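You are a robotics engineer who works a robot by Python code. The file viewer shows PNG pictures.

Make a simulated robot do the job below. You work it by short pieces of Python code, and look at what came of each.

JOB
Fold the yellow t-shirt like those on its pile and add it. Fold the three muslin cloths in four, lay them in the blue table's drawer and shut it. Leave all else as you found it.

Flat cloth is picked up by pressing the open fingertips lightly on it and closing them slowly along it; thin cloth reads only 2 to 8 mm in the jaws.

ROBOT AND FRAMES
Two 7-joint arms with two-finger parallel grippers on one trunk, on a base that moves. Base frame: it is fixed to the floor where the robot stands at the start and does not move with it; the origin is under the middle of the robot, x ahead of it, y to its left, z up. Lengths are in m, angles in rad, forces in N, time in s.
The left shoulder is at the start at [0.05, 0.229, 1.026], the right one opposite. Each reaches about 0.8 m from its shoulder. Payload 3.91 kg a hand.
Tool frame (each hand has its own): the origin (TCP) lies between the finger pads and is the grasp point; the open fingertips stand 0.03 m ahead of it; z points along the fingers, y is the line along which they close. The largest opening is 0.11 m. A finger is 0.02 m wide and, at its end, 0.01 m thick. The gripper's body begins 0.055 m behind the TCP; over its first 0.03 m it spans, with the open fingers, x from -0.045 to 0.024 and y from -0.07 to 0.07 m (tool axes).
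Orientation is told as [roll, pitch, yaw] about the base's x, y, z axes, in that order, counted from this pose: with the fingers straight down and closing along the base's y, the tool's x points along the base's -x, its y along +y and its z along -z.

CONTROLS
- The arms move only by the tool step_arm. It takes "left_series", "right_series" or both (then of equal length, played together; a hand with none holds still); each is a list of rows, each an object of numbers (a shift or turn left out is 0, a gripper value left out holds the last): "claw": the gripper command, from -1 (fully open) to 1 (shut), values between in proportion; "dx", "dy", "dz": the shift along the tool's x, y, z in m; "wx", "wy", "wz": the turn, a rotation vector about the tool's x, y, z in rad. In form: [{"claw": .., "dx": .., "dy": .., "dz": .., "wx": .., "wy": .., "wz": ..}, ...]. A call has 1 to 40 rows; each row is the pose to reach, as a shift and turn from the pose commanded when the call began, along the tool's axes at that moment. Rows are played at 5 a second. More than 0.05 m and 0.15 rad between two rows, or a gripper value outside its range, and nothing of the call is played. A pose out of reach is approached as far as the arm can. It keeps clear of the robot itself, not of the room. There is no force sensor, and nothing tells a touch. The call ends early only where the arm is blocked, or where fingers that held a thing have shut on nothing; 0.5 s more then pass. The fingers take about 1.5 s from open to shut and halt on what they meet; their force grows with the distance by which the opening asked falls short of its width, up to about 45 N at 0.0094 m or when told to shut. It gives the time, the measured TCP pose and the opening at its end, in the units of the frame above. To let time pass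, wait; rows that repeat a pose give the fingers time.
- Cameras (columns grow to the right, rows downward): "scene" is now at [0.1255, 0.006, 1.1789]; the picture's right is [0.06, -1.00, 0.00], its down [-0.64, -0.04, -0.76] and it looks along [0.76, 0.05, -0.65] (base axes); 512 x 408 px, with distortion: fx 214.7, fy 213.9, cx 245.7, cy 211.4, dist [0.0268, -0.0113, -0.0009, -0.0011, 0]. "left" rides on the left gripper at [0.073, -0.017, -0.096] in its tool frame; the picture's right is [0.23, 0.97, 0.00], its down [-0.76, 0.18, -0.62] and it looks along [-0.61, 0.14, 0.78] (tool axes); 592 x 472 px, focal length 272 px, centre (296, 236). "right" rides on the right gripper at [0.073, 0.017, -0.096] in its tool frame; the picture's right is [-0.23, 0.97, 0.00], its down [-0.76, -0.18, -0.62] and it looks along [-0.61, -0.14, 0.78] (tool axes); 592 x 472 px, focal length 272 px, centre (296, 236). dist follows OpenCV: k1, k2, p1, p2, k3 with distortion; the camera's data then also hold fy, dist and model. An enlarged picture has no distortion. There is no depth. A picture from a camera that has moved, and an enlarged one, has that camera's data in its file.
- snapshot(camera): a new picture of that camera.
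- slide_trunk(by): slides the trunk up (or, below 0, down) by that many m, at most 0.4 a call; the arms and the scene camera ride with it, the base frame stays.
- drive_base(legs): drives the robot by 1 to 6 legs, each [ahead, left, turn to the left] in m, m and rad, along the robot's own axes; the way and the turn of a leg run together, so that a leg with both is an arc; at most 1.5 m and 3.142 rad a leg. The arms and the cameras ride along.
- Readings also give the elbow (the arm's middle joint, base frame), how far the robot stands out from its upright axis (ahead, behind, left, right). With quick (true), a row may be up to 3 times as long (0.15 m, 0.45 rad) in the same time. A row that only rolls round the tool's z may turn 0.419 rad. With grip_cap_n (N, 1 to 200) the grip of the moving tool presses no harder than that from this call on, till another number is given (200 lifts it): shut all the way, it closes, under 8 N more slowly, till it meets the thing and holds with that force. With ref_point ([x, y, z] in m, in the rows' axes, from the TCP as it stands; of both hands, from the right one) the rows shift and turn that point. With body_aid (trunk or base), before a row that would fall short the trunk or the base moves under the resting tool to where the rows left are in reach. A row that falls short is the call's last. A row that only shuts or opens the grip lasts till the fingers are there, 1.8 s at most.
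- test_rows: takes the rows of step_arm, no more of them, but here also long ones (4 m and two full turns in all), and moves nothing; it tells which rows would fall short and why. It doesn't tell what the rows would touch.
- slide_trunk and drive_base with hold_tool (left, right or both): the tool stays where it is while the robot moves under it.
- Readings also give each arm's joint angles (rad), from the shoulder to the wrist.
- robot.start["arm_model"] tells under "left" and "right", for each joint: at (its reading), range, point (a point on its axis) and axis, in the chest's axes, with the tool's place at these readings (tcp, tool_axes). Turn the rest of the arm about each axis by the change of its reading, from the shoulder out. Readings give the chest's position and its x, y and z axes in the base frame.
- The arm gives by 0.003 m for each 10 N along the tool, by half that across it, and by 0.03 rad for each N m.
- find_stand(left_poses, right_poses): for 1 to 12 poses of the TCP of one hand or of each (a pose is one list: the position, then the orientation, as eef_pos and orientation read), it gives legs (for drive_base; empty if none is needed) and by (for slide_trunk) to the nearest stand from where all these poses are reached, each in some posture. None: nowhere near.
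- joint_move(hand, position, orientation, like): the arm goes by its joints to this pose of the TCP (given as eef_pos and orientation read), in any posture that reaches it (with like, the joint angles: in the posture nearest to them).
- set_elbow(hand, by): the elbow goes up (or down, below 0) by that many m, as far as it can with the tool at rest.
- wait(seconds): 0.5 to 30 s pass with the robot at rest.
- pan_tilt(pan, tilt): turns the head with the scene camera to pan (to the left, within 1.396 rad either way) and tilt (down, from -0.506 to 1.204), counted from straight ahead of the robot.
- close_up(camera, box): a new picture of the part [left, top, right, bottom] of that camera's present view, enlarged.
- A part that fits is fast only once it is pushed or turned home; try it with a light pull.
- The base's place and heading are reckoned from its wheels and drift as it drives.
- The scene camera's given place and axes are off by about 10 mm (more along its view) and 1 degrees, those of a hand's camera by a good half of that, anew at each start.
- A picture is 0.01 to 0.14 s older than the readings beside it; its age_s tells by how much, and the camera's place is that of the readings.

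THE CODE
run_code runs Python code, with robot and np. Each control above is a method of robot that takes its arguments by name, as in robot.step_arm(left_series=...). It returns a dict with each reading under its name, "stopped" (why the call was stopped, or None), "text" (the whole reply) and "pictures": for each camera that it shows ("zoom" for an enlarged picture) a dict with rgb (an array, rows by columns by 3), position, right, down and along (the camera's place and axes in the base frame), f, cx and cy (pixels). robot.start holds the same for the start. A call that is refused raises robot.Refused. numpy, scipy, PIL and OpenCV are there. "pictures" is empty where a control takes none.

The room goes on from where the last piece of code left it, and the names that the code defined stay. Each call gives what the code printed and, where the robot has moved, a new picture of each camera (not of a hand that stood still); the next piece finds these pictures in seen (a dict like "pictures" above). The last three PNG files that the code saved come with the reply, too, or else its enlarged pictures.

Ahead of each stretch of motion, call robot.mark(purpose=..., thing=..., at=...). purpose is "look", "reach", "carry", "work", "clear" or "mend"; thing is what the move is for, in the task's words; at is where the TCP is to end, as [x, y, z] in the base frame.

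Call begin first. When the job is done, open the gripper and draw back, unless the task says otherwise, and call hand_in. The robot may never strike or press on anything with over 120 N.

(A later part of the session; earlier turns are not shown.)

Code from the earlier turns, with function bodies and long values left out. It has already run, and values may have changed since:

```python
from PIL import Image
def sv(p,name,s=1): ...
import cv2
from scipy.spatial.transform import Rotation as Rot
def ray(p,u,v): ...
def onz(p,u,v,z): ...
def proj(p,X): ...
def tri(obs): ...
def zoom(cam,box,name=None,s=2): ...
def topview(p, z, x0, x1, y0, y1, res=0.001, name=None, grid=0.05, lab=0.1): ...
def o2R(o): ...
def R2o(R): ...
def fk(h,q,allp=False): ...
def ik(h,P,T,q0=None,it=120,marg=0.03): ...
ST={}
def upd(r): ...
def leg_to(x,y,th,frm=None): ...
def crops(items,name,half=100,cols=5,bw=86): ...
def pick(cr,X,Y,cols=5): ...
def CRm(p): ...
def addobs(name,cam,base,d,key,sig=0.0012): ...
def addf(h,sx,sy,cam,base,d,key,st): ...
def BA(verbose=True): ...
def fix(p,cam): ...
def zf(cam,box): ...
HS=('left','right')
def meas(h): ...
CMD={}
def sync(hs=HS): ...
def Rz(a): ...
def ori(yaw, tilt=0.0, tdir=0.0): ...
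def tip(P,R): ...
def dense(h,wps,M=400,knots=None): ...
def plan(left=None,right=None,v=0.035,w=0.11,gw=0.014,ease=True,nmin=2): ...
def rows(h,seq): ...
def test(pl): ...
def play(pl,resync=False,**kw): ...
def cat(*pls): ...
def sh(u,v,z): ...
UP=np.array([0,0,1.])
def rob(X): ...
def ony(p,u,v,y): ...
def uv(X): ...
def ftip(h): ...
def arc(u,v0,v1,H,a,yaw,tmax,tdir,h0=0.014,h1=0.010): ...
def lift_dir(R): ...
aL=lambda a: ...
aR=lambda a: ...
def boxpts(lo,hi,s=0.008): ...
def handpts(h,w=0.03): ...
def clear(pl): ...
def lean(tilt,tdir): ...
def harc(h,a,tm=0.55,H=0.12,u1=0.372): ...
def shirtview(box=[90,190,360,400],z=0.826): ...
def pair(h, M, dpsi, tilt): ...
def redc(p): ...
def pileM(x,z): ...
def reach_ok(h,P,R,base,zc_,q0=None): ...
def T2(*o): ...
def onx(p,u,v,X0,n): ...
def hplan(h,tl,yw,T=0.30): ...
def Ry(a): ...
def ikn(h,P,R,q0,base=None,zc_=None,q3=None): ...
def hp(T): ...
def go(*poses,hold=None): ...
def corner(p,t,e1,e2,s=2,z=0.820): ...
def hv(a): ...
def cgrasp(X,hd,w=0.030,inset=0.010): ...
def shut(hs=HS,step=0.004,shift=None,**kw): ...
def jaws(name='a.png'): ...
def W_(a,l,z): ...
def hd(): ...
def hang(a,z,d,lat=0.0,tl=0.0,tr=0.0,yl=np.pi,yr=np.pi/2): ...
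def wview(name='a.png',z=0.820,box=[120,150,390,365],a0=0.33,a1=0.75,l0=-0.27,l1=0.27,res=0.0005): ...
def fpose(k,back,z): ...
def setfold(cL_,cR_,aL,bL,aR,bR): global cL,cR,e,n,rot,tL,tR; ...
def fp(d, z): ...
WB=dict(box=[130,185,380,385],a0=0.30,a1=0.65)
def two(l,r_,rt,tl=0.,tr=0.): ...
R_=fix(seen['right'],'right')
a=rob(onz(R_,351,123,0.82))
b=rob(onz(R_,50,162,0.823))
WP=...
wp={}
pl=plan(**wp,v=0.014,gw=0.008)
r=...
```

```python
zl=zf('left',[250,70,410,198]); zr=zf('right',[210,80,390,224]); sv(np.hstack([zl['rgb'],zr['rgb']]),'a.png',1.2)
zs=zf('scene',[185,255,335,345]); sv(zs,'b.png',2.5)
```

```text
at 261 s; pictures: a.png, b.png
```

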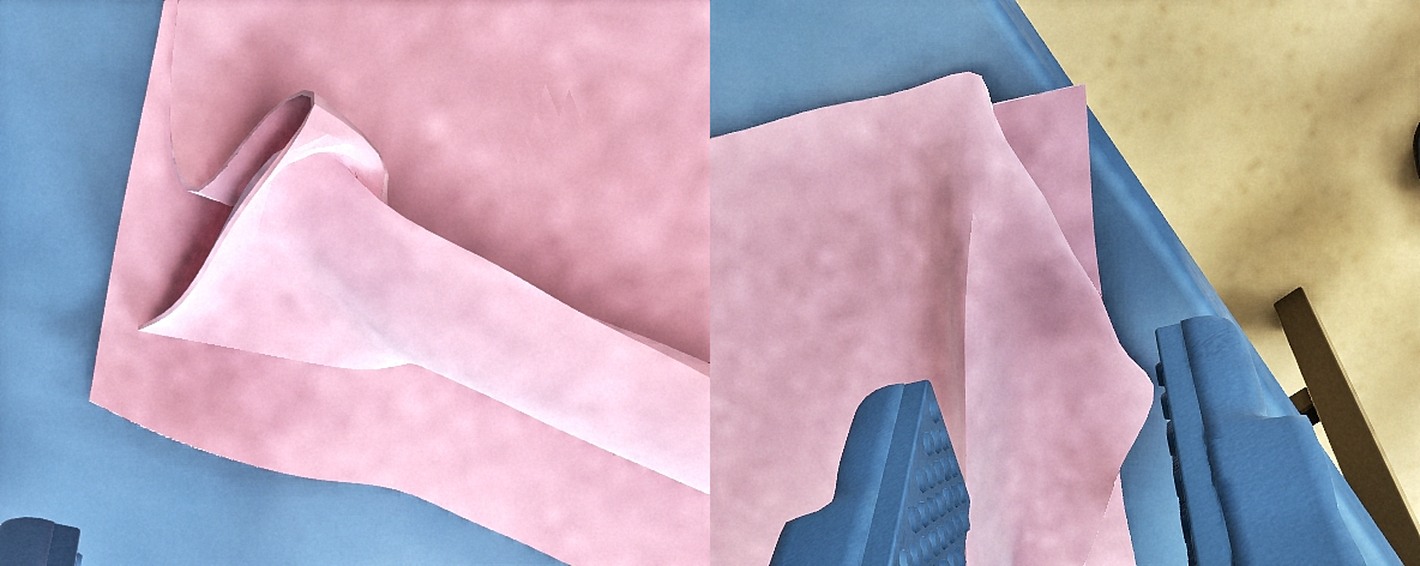

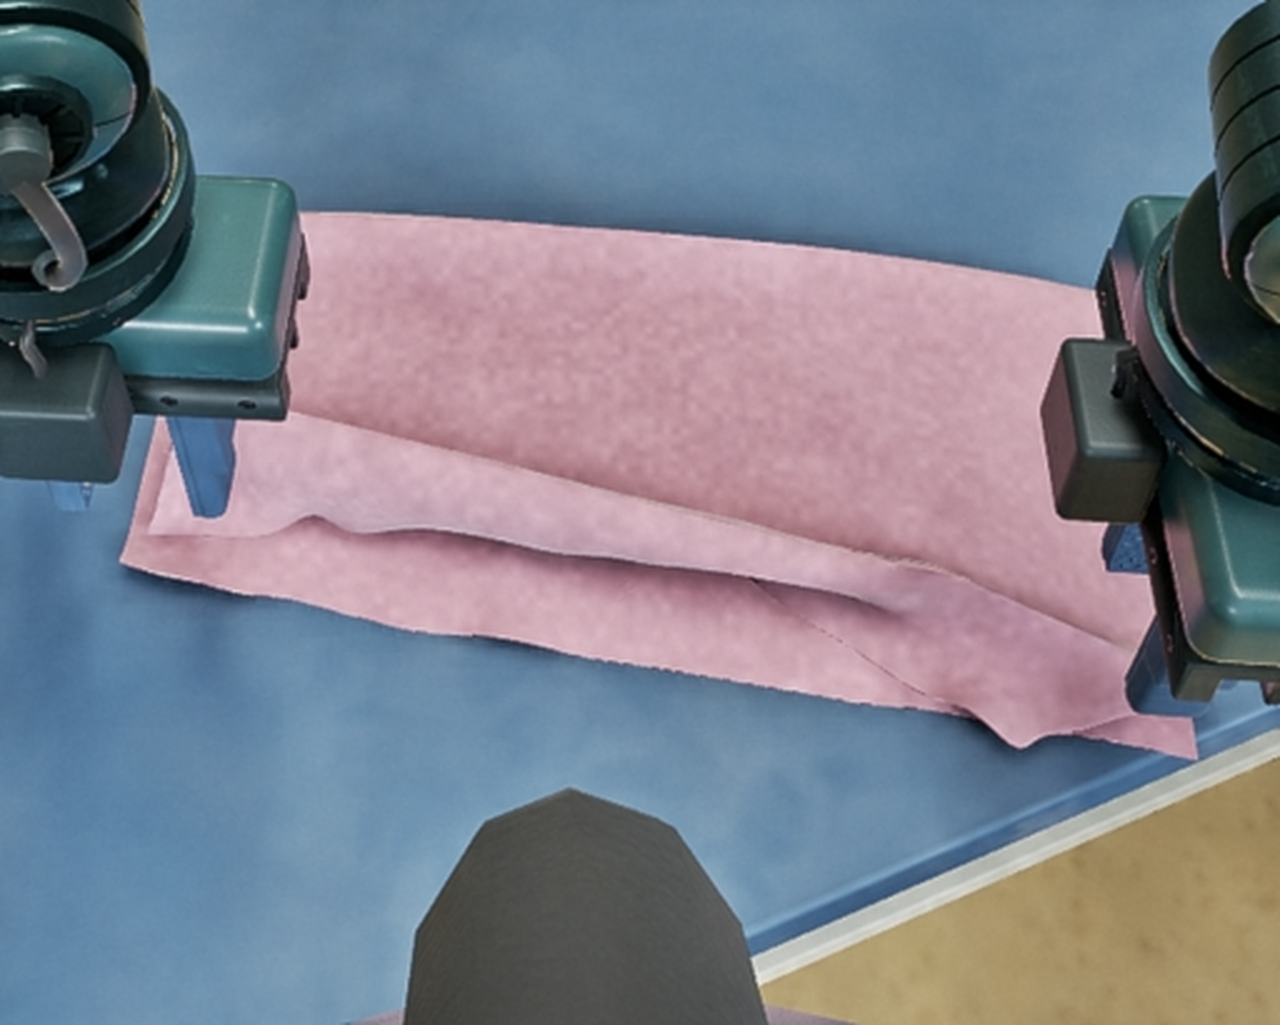

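```python
bl=T2((zl,90,401,1.2),(zs,121,561,2.5)); br=T2((zr,1085-710.4,85,1.2),(zs,1197,759,2.5)); tlc=T2((zl,138,328,1.2),(zs,150,534,2.5))
dg=T2((zr,1150-710.4,400,1.2),(zs,1020,748,2.5))
print(rob(bl),rob(br),rob(tlc),rob(dg))
print('left edge pts',[rob(onz(zl,u/1.2,v/1.2,0.823)) for u,v in [(190,445),(290,478),(395,490)]],'top edge',[rob(onz(zl,u/1.2,v/1.2,0.827)) for u,v in [(250,350),(350,368)]])
print('right edge pts',[rob(onz(zr,(u-710.4)/1.2,v/1.2,0.82)) for u,v in [(1092,200),(1100,290),(995,102)]],'dog',[rob(onz(zr,(u-710.4)/1.2,v/1.2,0.828)) for u,v in [(985,80),(1020,160),(1065,230)]])
print('table edge',[rob(onz(zr,(u-710.4)/1.2,v/1.2,0.818)) for u,v in [(1000,10),(1130,195),(1180,270)]])
```

```text
[0.928  0.8715 0.8288] [0.0008 0.0008]
[0.7283 0.5954 0.8219] [0.0006 0.0006]
[0.9354 0.8606 0.8234] [0.0013 0.0013]
[0.754  0.6433 0.8279] [0.0015 0.0015]
[0.3968 0.1349 0.8288] [ 0.3333 -0.1999  0.8219] [0.408  0.1282 0.8234] [ 0.3363 -0.1455  0.8279]
left edge pts [array([0.3889, 0.1182, 0.823 ]), array([0.3855, 0.1001, 0.823 ]), array([0.3861, 0.0815, 0.823 ])] top edge [array([0.4083, 0.1115, 0.827 ]), array([0.4079, 0.0951, 0.827 ])]
right edge pts [array([ 0.3381, -0.1811,  0.82  ]), array([ 0.3413, -0.1652,  0.82  ]), array([ 0.3489, -0.2013,  0.82  ])] dog [array([ 0.3483, -0.2063,  0.828 ]), array([ 0.347 , -0.1933,  0.828 ]), array([ 0.3434, -0.1802,  0.828 ])]
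table edge [array([ 0.3438, -0.2134,  0.818 ]), array([ 0.3316, -0.1793,  0.818 ]), array([ 0.3264, -0.1635,  0.818 ])]
at 261 s; pictures: none, as the robot has not moved
```

```python
Z=wview(**WB)
l=robot.snapshot(camera='left')['pictures']['left']; r_=robot.snapshot(camera='right')['pictures']['right']
sv(np.hstack([l['rgb'],r_['rgb']]),'c.png',1.3)
```

```text
at 261 s; pictures: b.png, a.png, c.png
```

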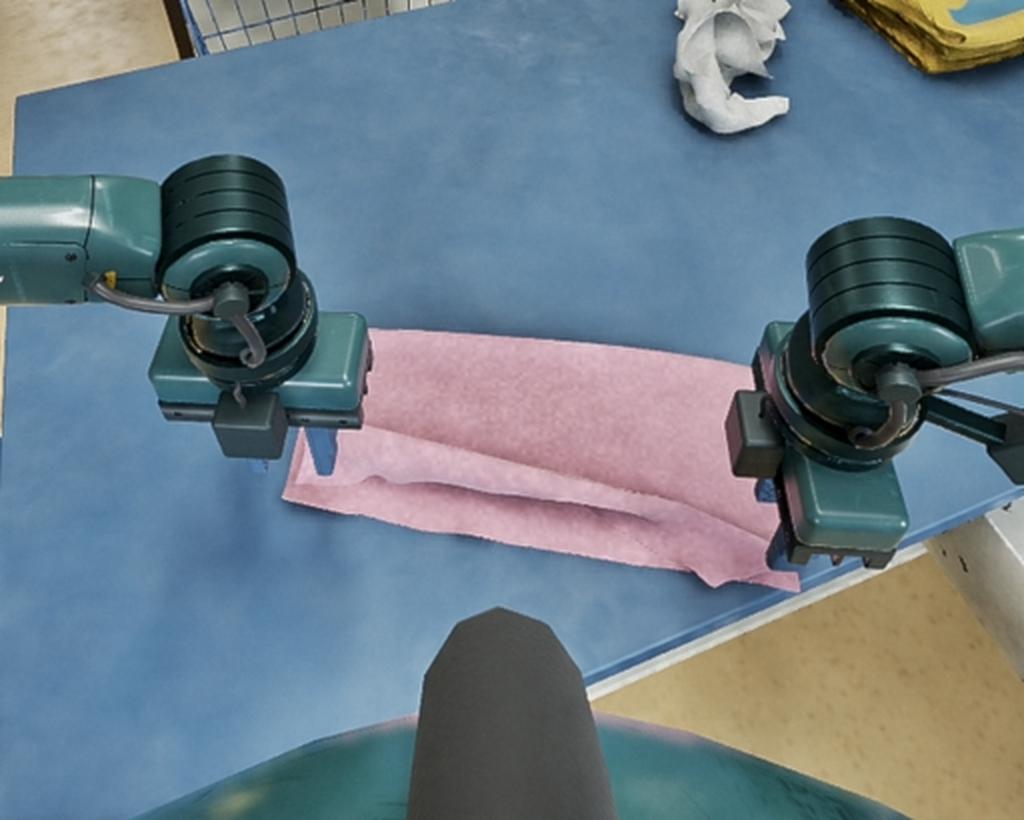

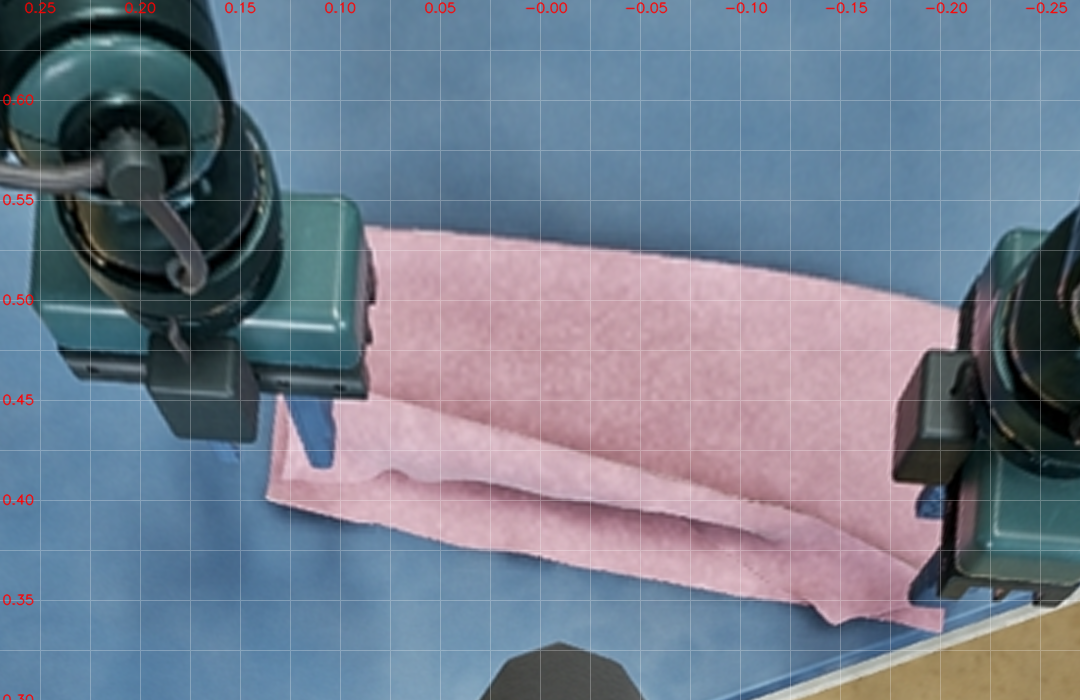

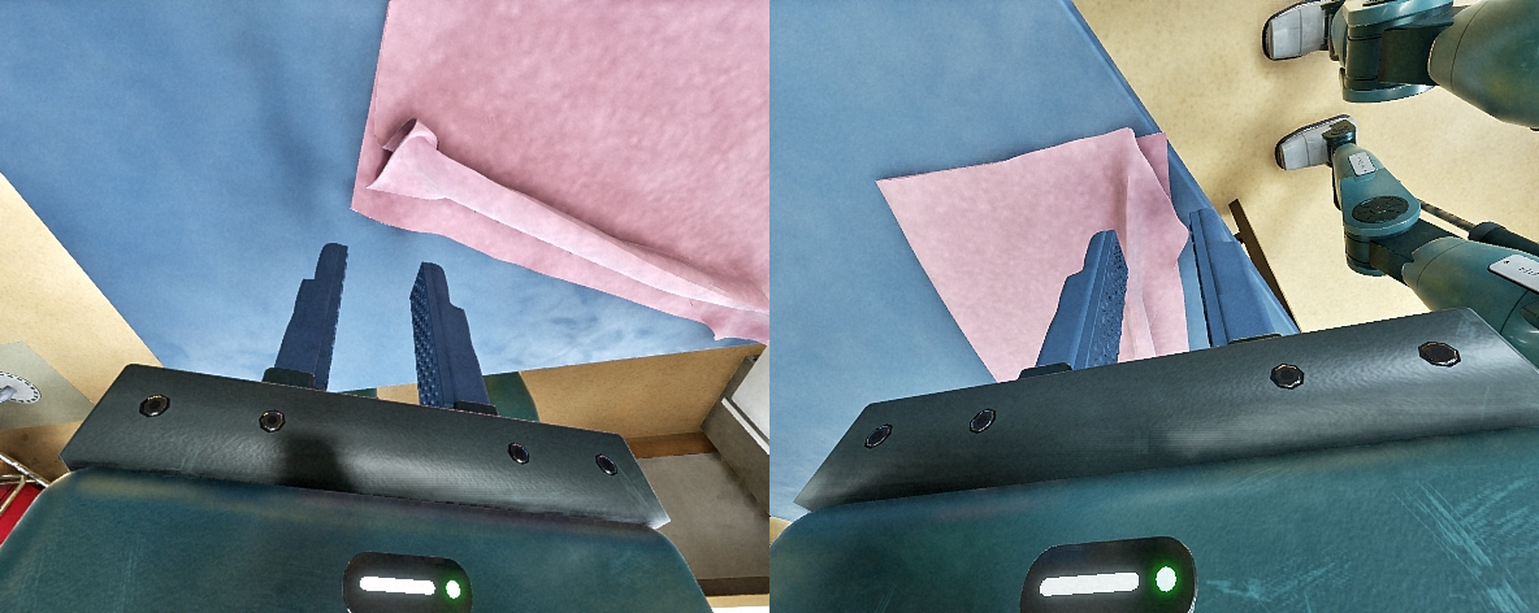

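```python
ZR=zf('right',[220,70,370,190]); sv(ZR,'a.png',2)
ZL=zf('left',[240,70,400,198]); sv(ZL,'b.png',2)
ZS=zf('scene',[280,295,340,343]); sv(ZS,'c.png',2)
print(ZR['rgb'].shape,ZS['rgb'].shape)
```

```text
(472, 592, 3) (410, 512, 3)
at 261 s; pictures: a.png, b.png, c.png
```

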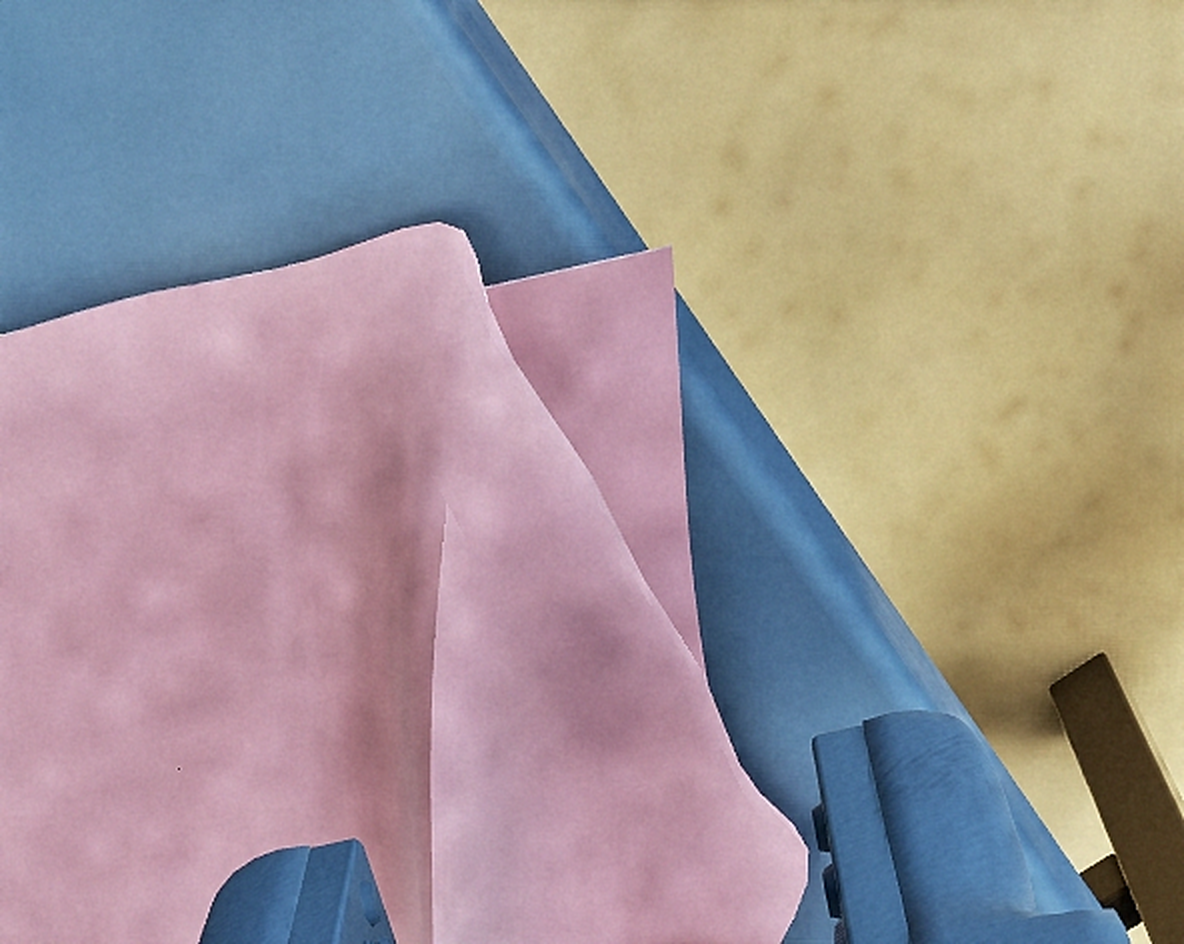

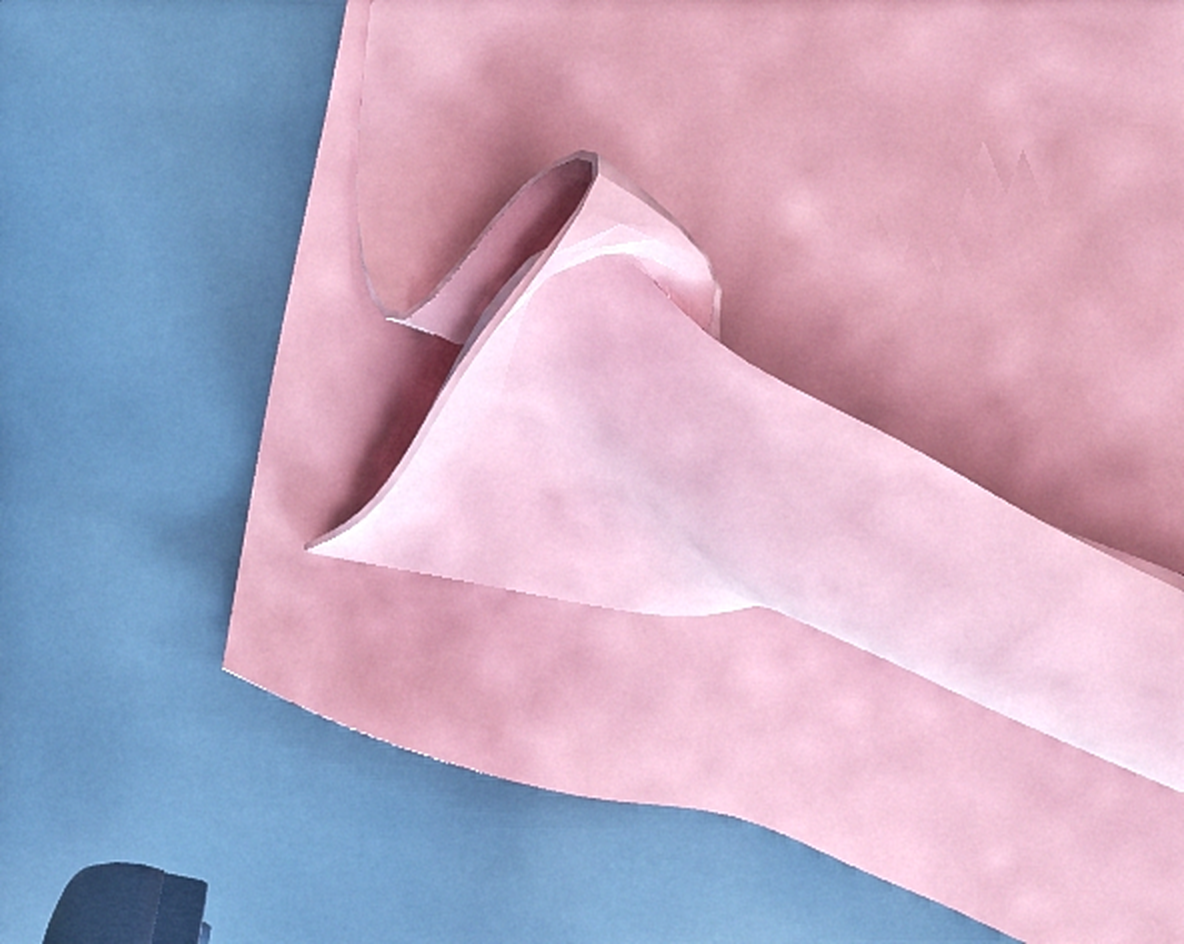

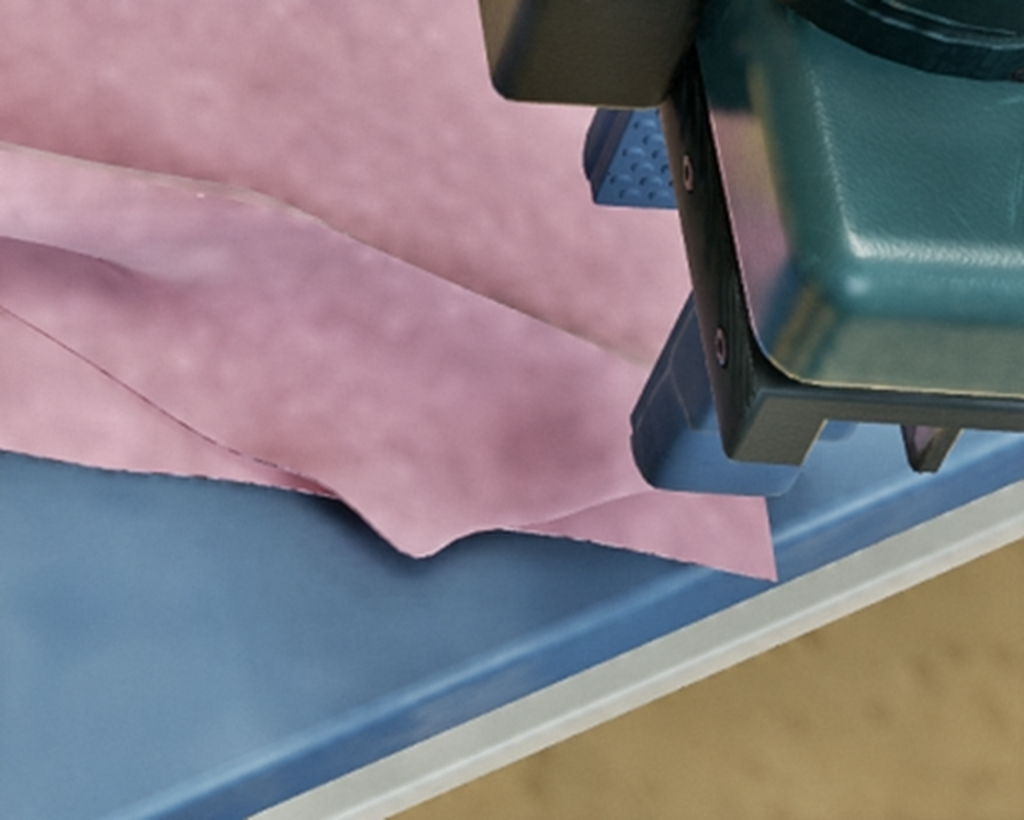

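```python
S1=zf('scene',[188,275,248,323]); sv(S1,'a.png',2)
L2=zf('left',[330,100,592,309]); sv(L2,'b.png',2)
S2=zf('scene',[230,270,340,358]); sv(S2,'c.png',2)
```

```text
at 261 s; pictures: a.png, b.png, c.png
```

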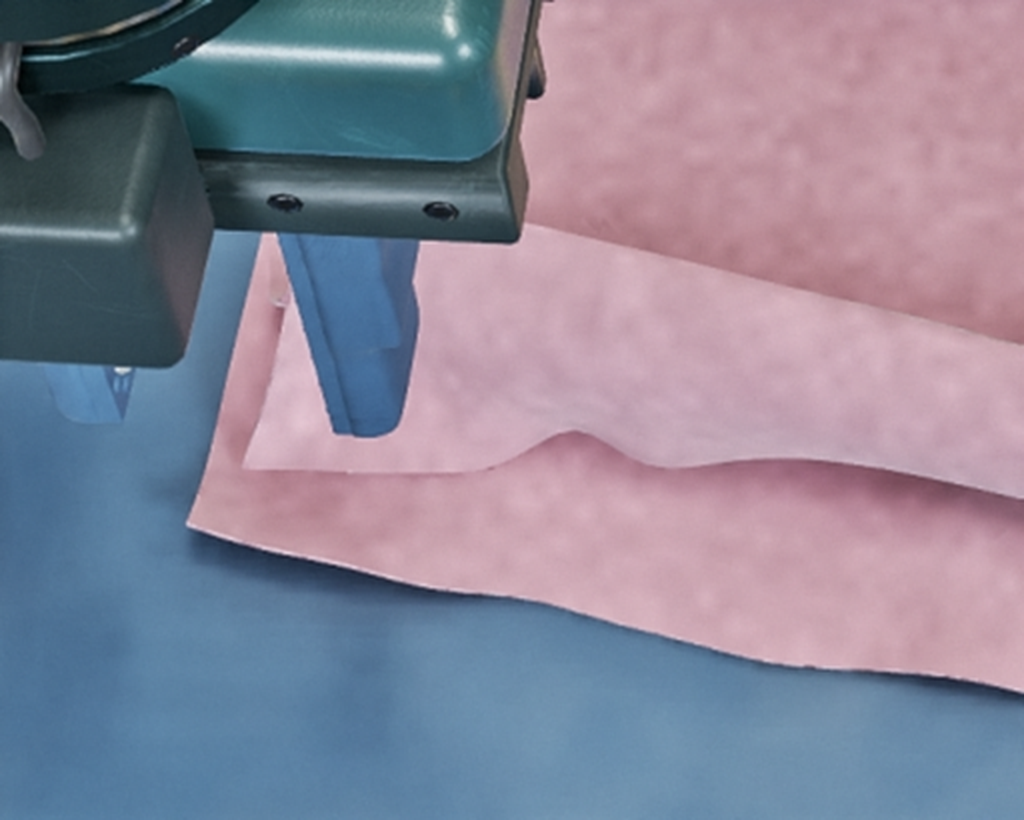

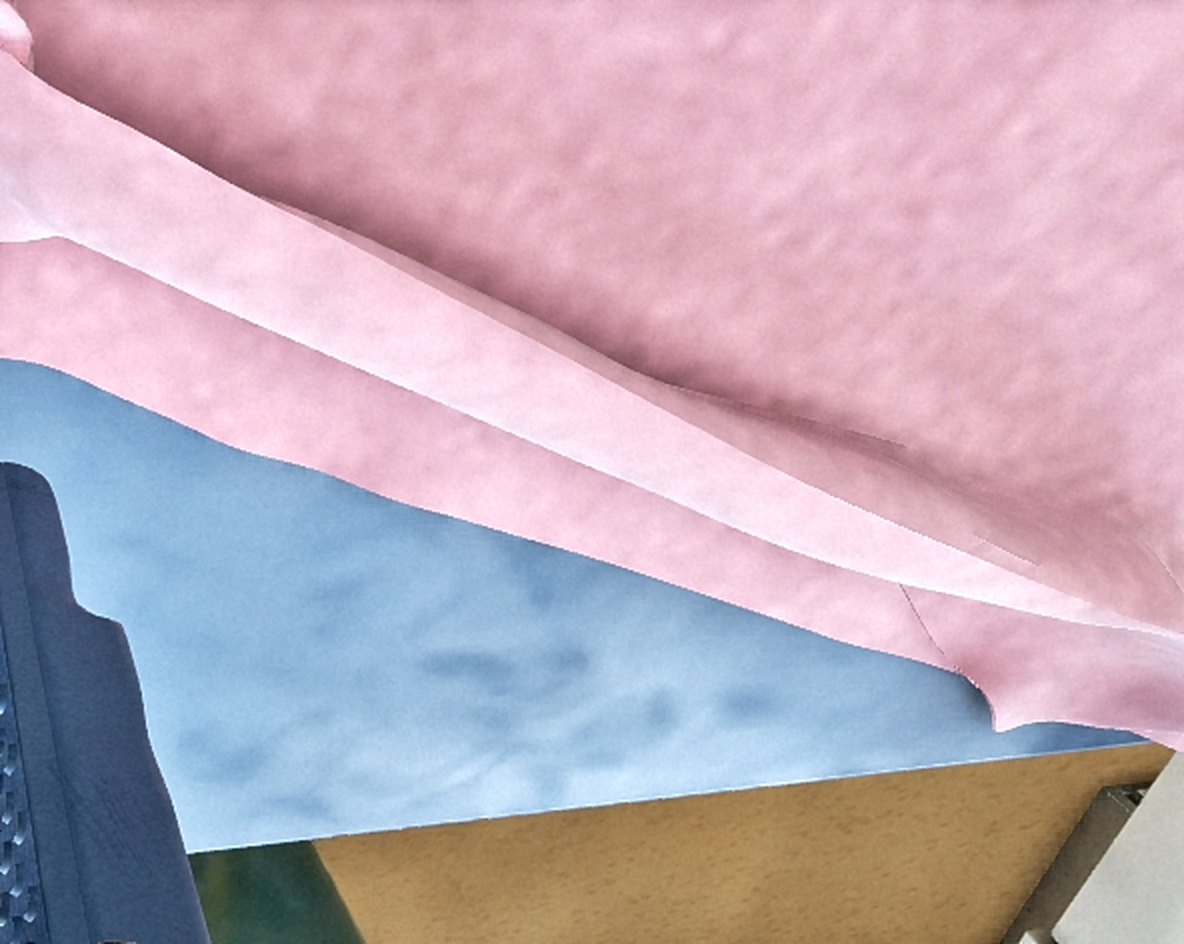

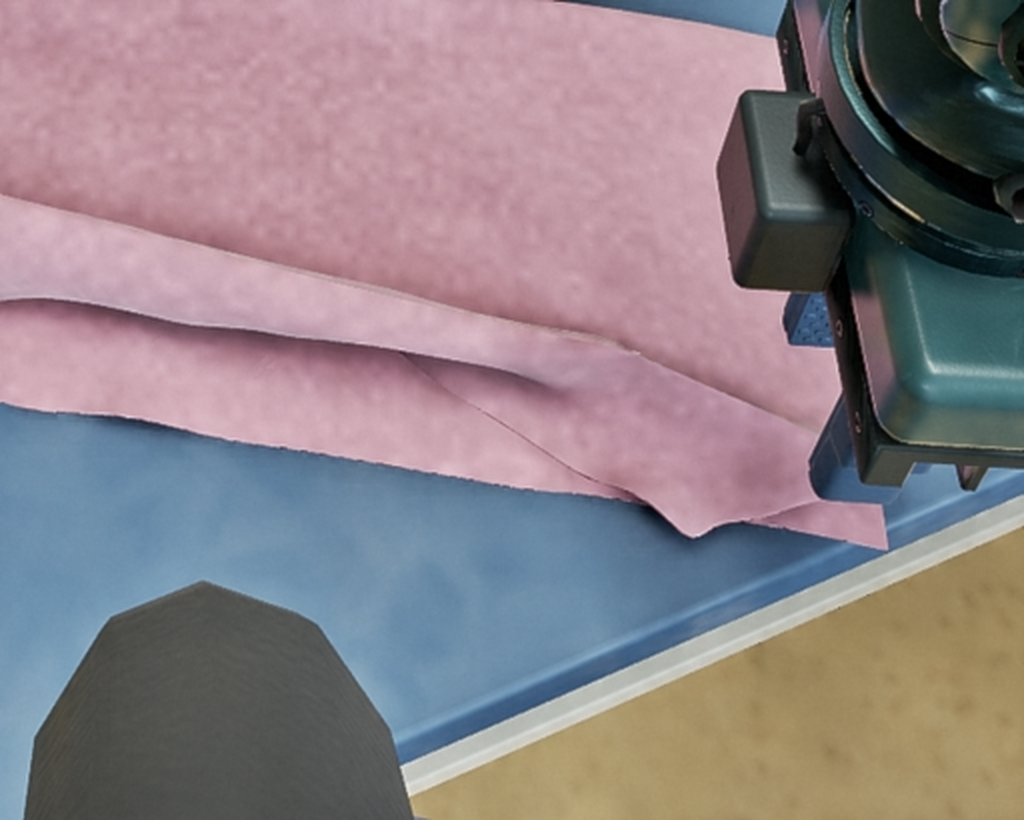

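```python
def planeof(p,a,b,s=2):
    o,d1=ray(p,a[0]/s,a[1]/s); _,d2=ray(p,b[0]/s,b[1]/s); n=np.cross(d1,d2); return o,n/np.linalg.norm(n)
def onplane(p,uv,pl,s=2):
    o,d=ray(p,uv[0]/s,uv[1]/s); return o+d*((pl[0]-o)@pl[1])/(d@pl[1])
plS=planeof(S2,(640,352),(815,430))
for uv in [(447,505),(438,620),(432,720),(432,830),(432,940)]:
    print('right ridge',rob(onplane(ZR,uv,plS)))
plS=planeof(S1,(530,225),(1020,345))
for uv in [(720,342),(800,385),(950,465),(1080,540)]:
    print('left crest',rob(onplane(ZL,uv,plS)))
print('flap tip',rob(T2((ZL,307,548,2),(S1,245,468,2))))
print('valley',rob(T2((ZL,387,320,2),(S1,273,303,2))))
print('notch',rob(T2((ZL,765,606,2),(S1,575,430,2))))
print('tip r',rob(T2((ZR,808,855,2),(S2,697,538,2),(L2,997,730,2))))
for z in(0.83,0.84,0.85): print(z,rob(onz(ZL,597/2,160/2,z)),rob(onz(ZL,715/2,280/2,z)))
```

```text
right ridge [ 0.3557 -0.1903  0.8374]
right ridge [ 0.3595 -0.182   0.8382]
right ridge [ 0.3628 -0.1744  0.8391]
right ridge [ 0.3659 -0.166   0.8414]
right ridge [ 0.369  -0.1572  0.8438]
left crest [0.4398 0.1004 0.8547]
left crest [0.4378 0.0937 0.855 ]
left crest [0.4339 0.0806 0.8554]
left crest [0.4302 0.0688 0.8563]
[0.9354 0.8607 0.824 ] [0.0009 0.0009]
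flap tip [0.4081 0.1283 0.824 ]
[0.9555 0.8472 0.8337] [0.0003 0.0003]
valley [0.432  0.1246 0.8337]
[0.9171 0.8142 0.8235] [0.0062 0.0062]
notch [0.4112 0.0784 0.8235]
[0.7532 0.6435 0.8242] [0.0012 0.0019 0.0021]
tip r [ 0.3354 -0.1457  0.8242]
0.83 [0.446  0.1095 0.83  ] [0.4385 0.0976 0.83  ]
0.84 [0.4478 0.1106 0.84  ] [0.4407 0.0993 0.84  ]
0.85 [0.4496 0.1117 0.85  ] [0.4429 0.1011 0.85  ]
at 261 s; pictures: none, as the robot has not moved
```

```python
Z=zf('scene',[130,185,380,385]); im=np.array(Image.fromarray(Z['rgb'].astype(np.uint8)).resize((1024,820)))
for h in HS:
    P,R=meas(h); X=P+handpts(h,0.03)@R.T
    for u,v in proj(Z,X)*2: cv2.circle(im,(int(u),int(v)),1,(255,255,0),-1)
    print(h,rob(P),rob(P+R@np.array([0.073,0,-0.096])))
sv(im,'a.png')
```

```text
left [0.3945 0.117  0.913 ] [0.4671 0.1113 1.0091]
right [ 0.3459 -0.1749  0.9127] [ 0.3402 -0.2478  1.0086]
at 261 s; pictures: a.png
```

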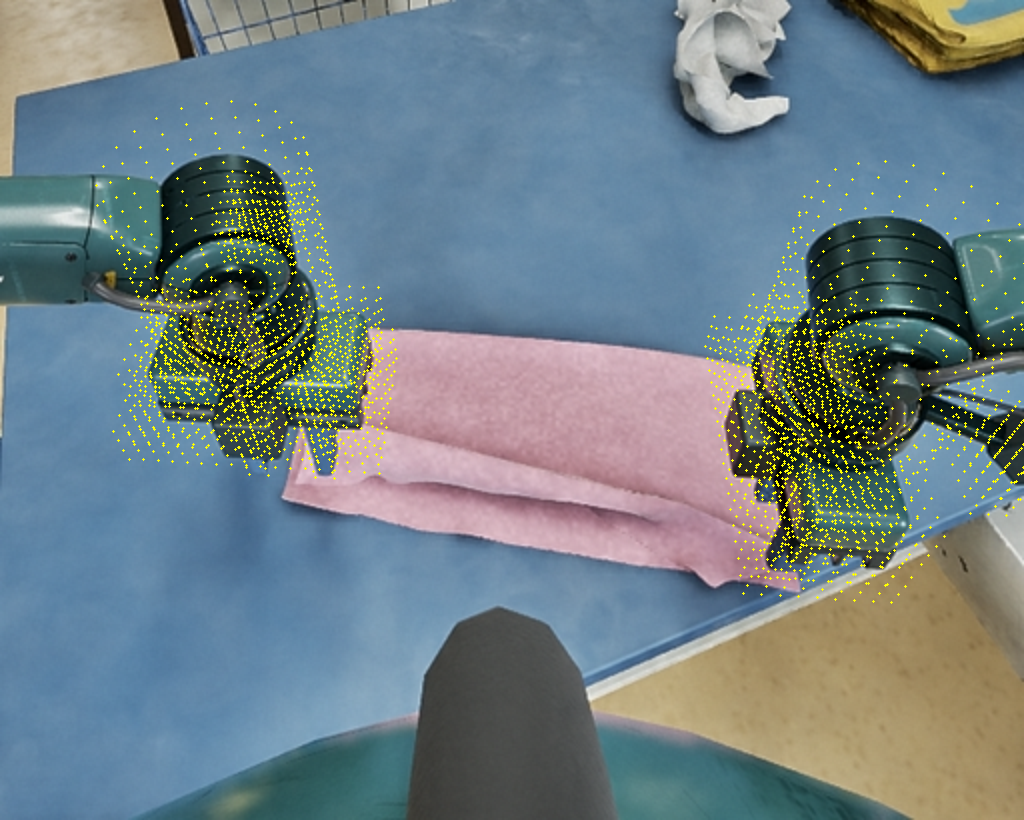

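```python
Rl=ori(hd()+1.5*np.pi-0.22); Rr=CMD['right'][1]
Pl=tip(W_(0.435,0.108,0.833),Rl); Pr=tip(W_(0.359,-0.184,0.826),Rr)
Rm=ori(hd()+1.5*np.pi-0.35)
pl=plan(left=[(Pl+0.040*UP,Rm,0.056),(Pl,Rl,0.056)],right=[(Pr+0.04*UP,Rr,0.044),(Pr,Rr,0.044)],v=0.02,w=0.13)
test(pl); clear(pl)
robot.mark(purpose='mend',thing='pink muslin cloth',at=list(Pl))
play(pl)
shut(step=0.008)
jaws()
```

```text
14 rows: every row is in reach
hand-hand min 0.170 (end 0.203), lowest body z 0.911
left pos [0.9509 0.8306 0.8627] err [-0.0003 -0.0003 -0.0003] rot [0.0034 0.0011 0.0008] w 0.056 q [1.101, 0.501, -1.649, 1.564, -1.993, 1.279, 2.492] elb [0.936, 1.115, 1.148]
right pos [0.7579 0.5985 0.8554] err [-0.0004 -0.0004 -0.0006] rot [0.0036 0.0003 0.0042] w 0.044 q [1.234, 0.766, -1.955, 1.897, -2.044, 1.091, 2.943] elb [0.5732, 0.4109, 1.191]
t 264.8 chest [0.5108, 0.9158, 1.2763]
left pos [0.9509 0.8306 0.8628] err [-0.0003 -0.0003 -0.0002] rot [0.0034 0.0011 0.0008] w 0.0025 q [1.101, 0.501, -1.649, 1.564, -1.993, 1.279, 2.492] elb [0.936, 1.115, 1.148]
right pos [0.758  0.5987 0.8557] err [-0.0003 -0.0002 -0.0003] rot [0.0036 0.0003 0.0042] w 0.0022 q [1.236, 0.768, -1.953, 1.897, -2.044, 1.091, 2.943] elb [0.5732, 0.4109, 1.191]
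t 277.0 chest [0.5109, 0.9159, 1.2763]
at 277 s; pictures: scene, right, left, a.png
```

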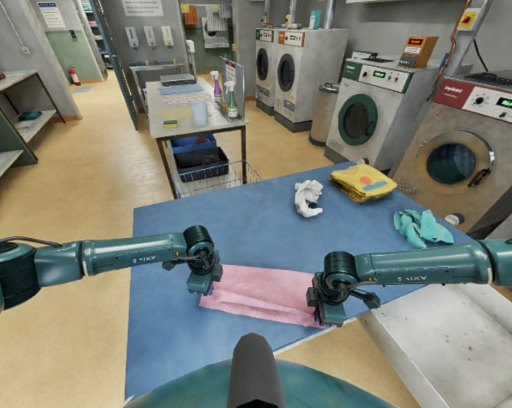

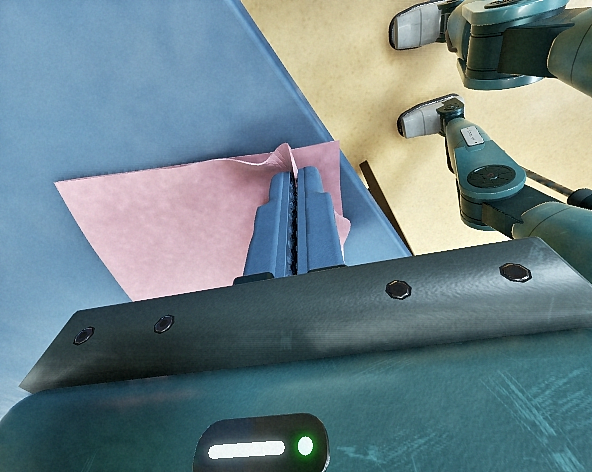

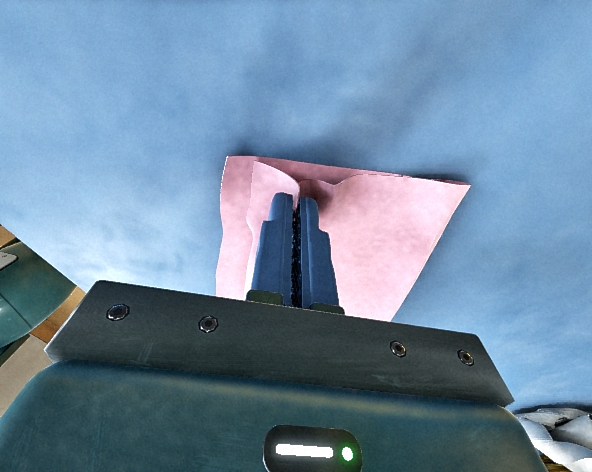

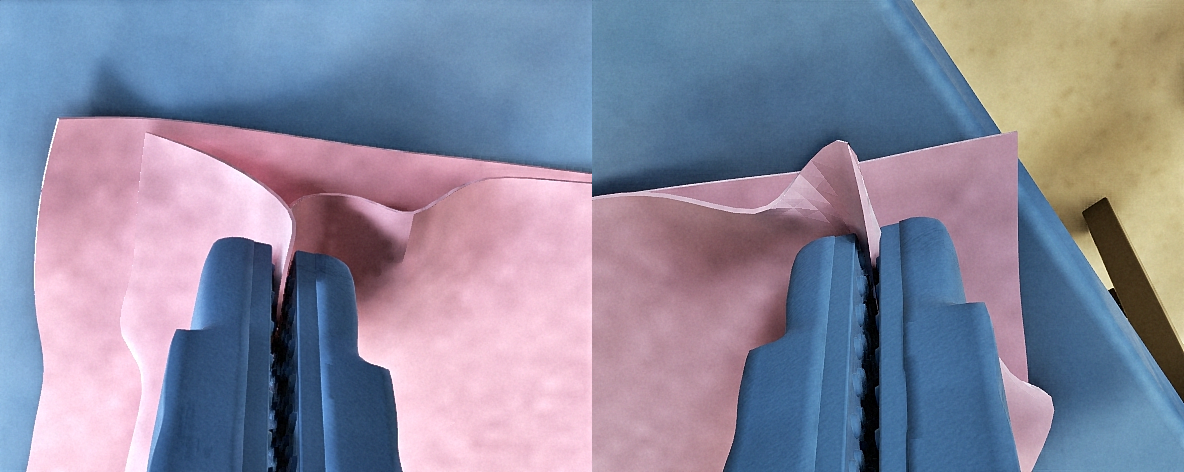

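```python
dirn=hd()-0.17; e_=hv(dirn)
F={'left':ftip('left'),'right':ftip('right')}
R0={h:CMD[h][1] for h in HS}
def arc(h,s,z,tl):
    R=lean(tl,dirn)@R0[h]; P=F[h]+e_*s; P[2]=z
    return (tip(P,R),R)
Lw=[arc('left',0.03,0.880,0.05),arc('left',0.10,0.918,0.12),arc('left',0.17,0.895,0.2),arc('left',0.21,0.855,0.25)]
Rw=[arc('right',0.035,0.885,0.05),arc('right',0.125,0.928,0.12),arc('right',0.205,0.90,0.2),arc('right',0.245,0.855,0.25)]
pl=plan(left=Lw,right=Rw,v=0.022)
test(pl); clear(pl)
```

```text
16 rows: every row is in reach
hand-hand min 0.201 (end 0.202), lowest body z 0.918
at 277 s; pictures: scene
```

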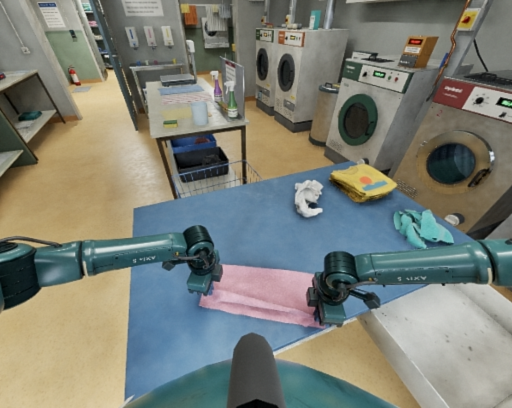

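```python
robot.mark(purpose='mend',thing='pink muslin cloth',at=list(Lw[-1][0]))
play(pl)
Z=wview(box=[130,185,380,385],a0=0.30,a1=0.72)
```

```text
Traceback (most recent call last):
  File "code113", line 3, in <module>
    play(pl)
    ~~~~^^^^
  File "code15", line 62, in play
    P,R=meas(h); print(h,'pos',P,'err',P-CMD[h][0],'rot',Rot.from_matrix(R@CMD[h][1].T).as_rotvec(),'w',ST[h+'_gripper_width'],'q',ST[h+'_joint angles'],'elb',ST[h+'_elbow'])
        ~~~~^^^
  File "code15", line 4, in meas
    def meas(h): return np.array(ST[h+'_eef_pos'],float),o2R(ST[h+'_orientation'])
                                                         ~~~^^^^^^^^^^^^^^^^^^^^^^
  File "code6", line 3, in o2R
    def o2R(o): return Rot.from_euler('xyz',o).as_matrix()@R0
                       ~~~~~~~~~~~~~~~~~~~~~~~~~~~~~~~~~~~^~~
ValueError: matmul: Input operand 1 does not have enough dimensions (has 0, gufunc core with signature (n?,k),(k,m?)->(n?,m?) requires 1)
at 281 s; pictures: scene, right, left
```

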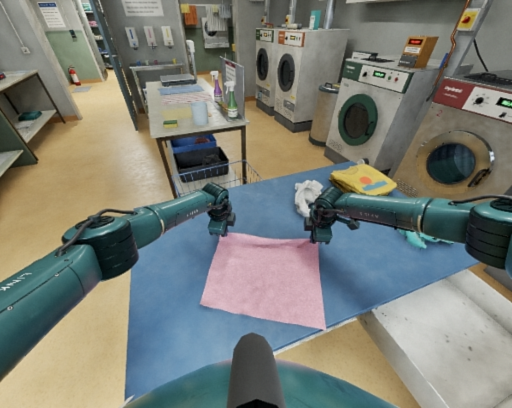

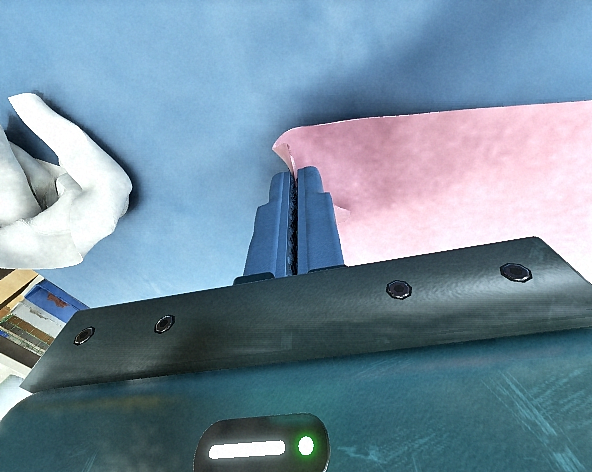

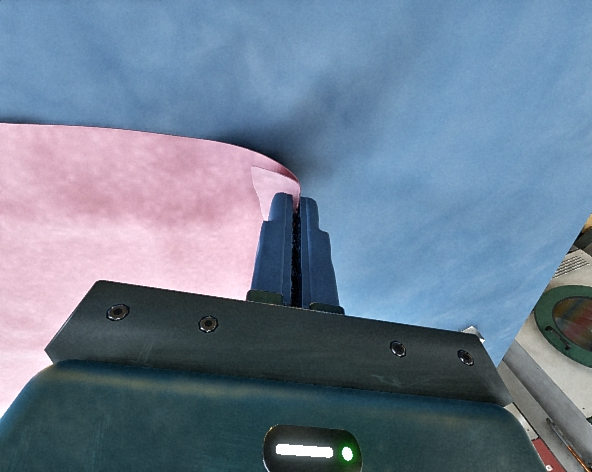

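```python
RG=dict(R0); R0=np.diag([-1.,1.,-1.])
import types
used=set()
for k,f in list(globals().items()):
    if isinstance(f,types.FunctionType) and f.__globals__ is globals():
        def names(co):
            s=set(co.co_names)
            for c_ in co.co_consts:
                if isinstance(c_,types.CodeType): s|=names(c_)
            return s
        used|={n_ for n_ in names(f.__code__) if n_ in globals() and not isinstance(globals()[n_],(types.FunctionType,types.ModuleType,type))}
print(sorted(used))
for h in HS:
    P,R=meas(h); print(h,rob(P),P-CMD[h][0],Rot.from_matrix(R@CMD[h][1].T).as_rotvec(),ST[h+'_gripper_width'],ST[h+'_joint angles'])
Z=wview(box=[130,185,380,385],a0=0.30,a1=0.72)
jaws('c.png')
```

```text
['AM', 'CAL', 'CAMS', 'CMD', 'F', 'FO', 'HG', 'HM', 'HS', 'Hc', 'OBS', 'OFF', 'PY', 'R0', 'RH', 'ST', 'SU', 'SV', 'SY', 'T', 'TN', 'TY', 'UP', 'WID', 'ZH', 'ZOBS', 'ZT', 'cL', 'cR', 'dirn', 'e', 'e_', 'f0', 'full', 'items', 'n', 'r_', 'robot', 'rot', 'tL', 'tR', 'uL', 'uR', 'vL', 'vR', 'x']
left [0.6355 0.0734 0.8838] [ 0.0006 -0.0007 -0.0003] [ 0.0005 -0.002  -0.0008] 0.0025 [1.189, 0.04, -1.529, 0.585, -1.925, 1.04, 1.97]
right [ 0.5929 -0.2237  0.8846] [-0.      0.0005  0.0005] [-0.0024  0.0014 -0.004 ] 0.0022 [1.286, 0.51, -1.789, 1.121, -1.871, 0.984, 2.417]
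at 281 s; pictures: b.png, a.png, c.png
```

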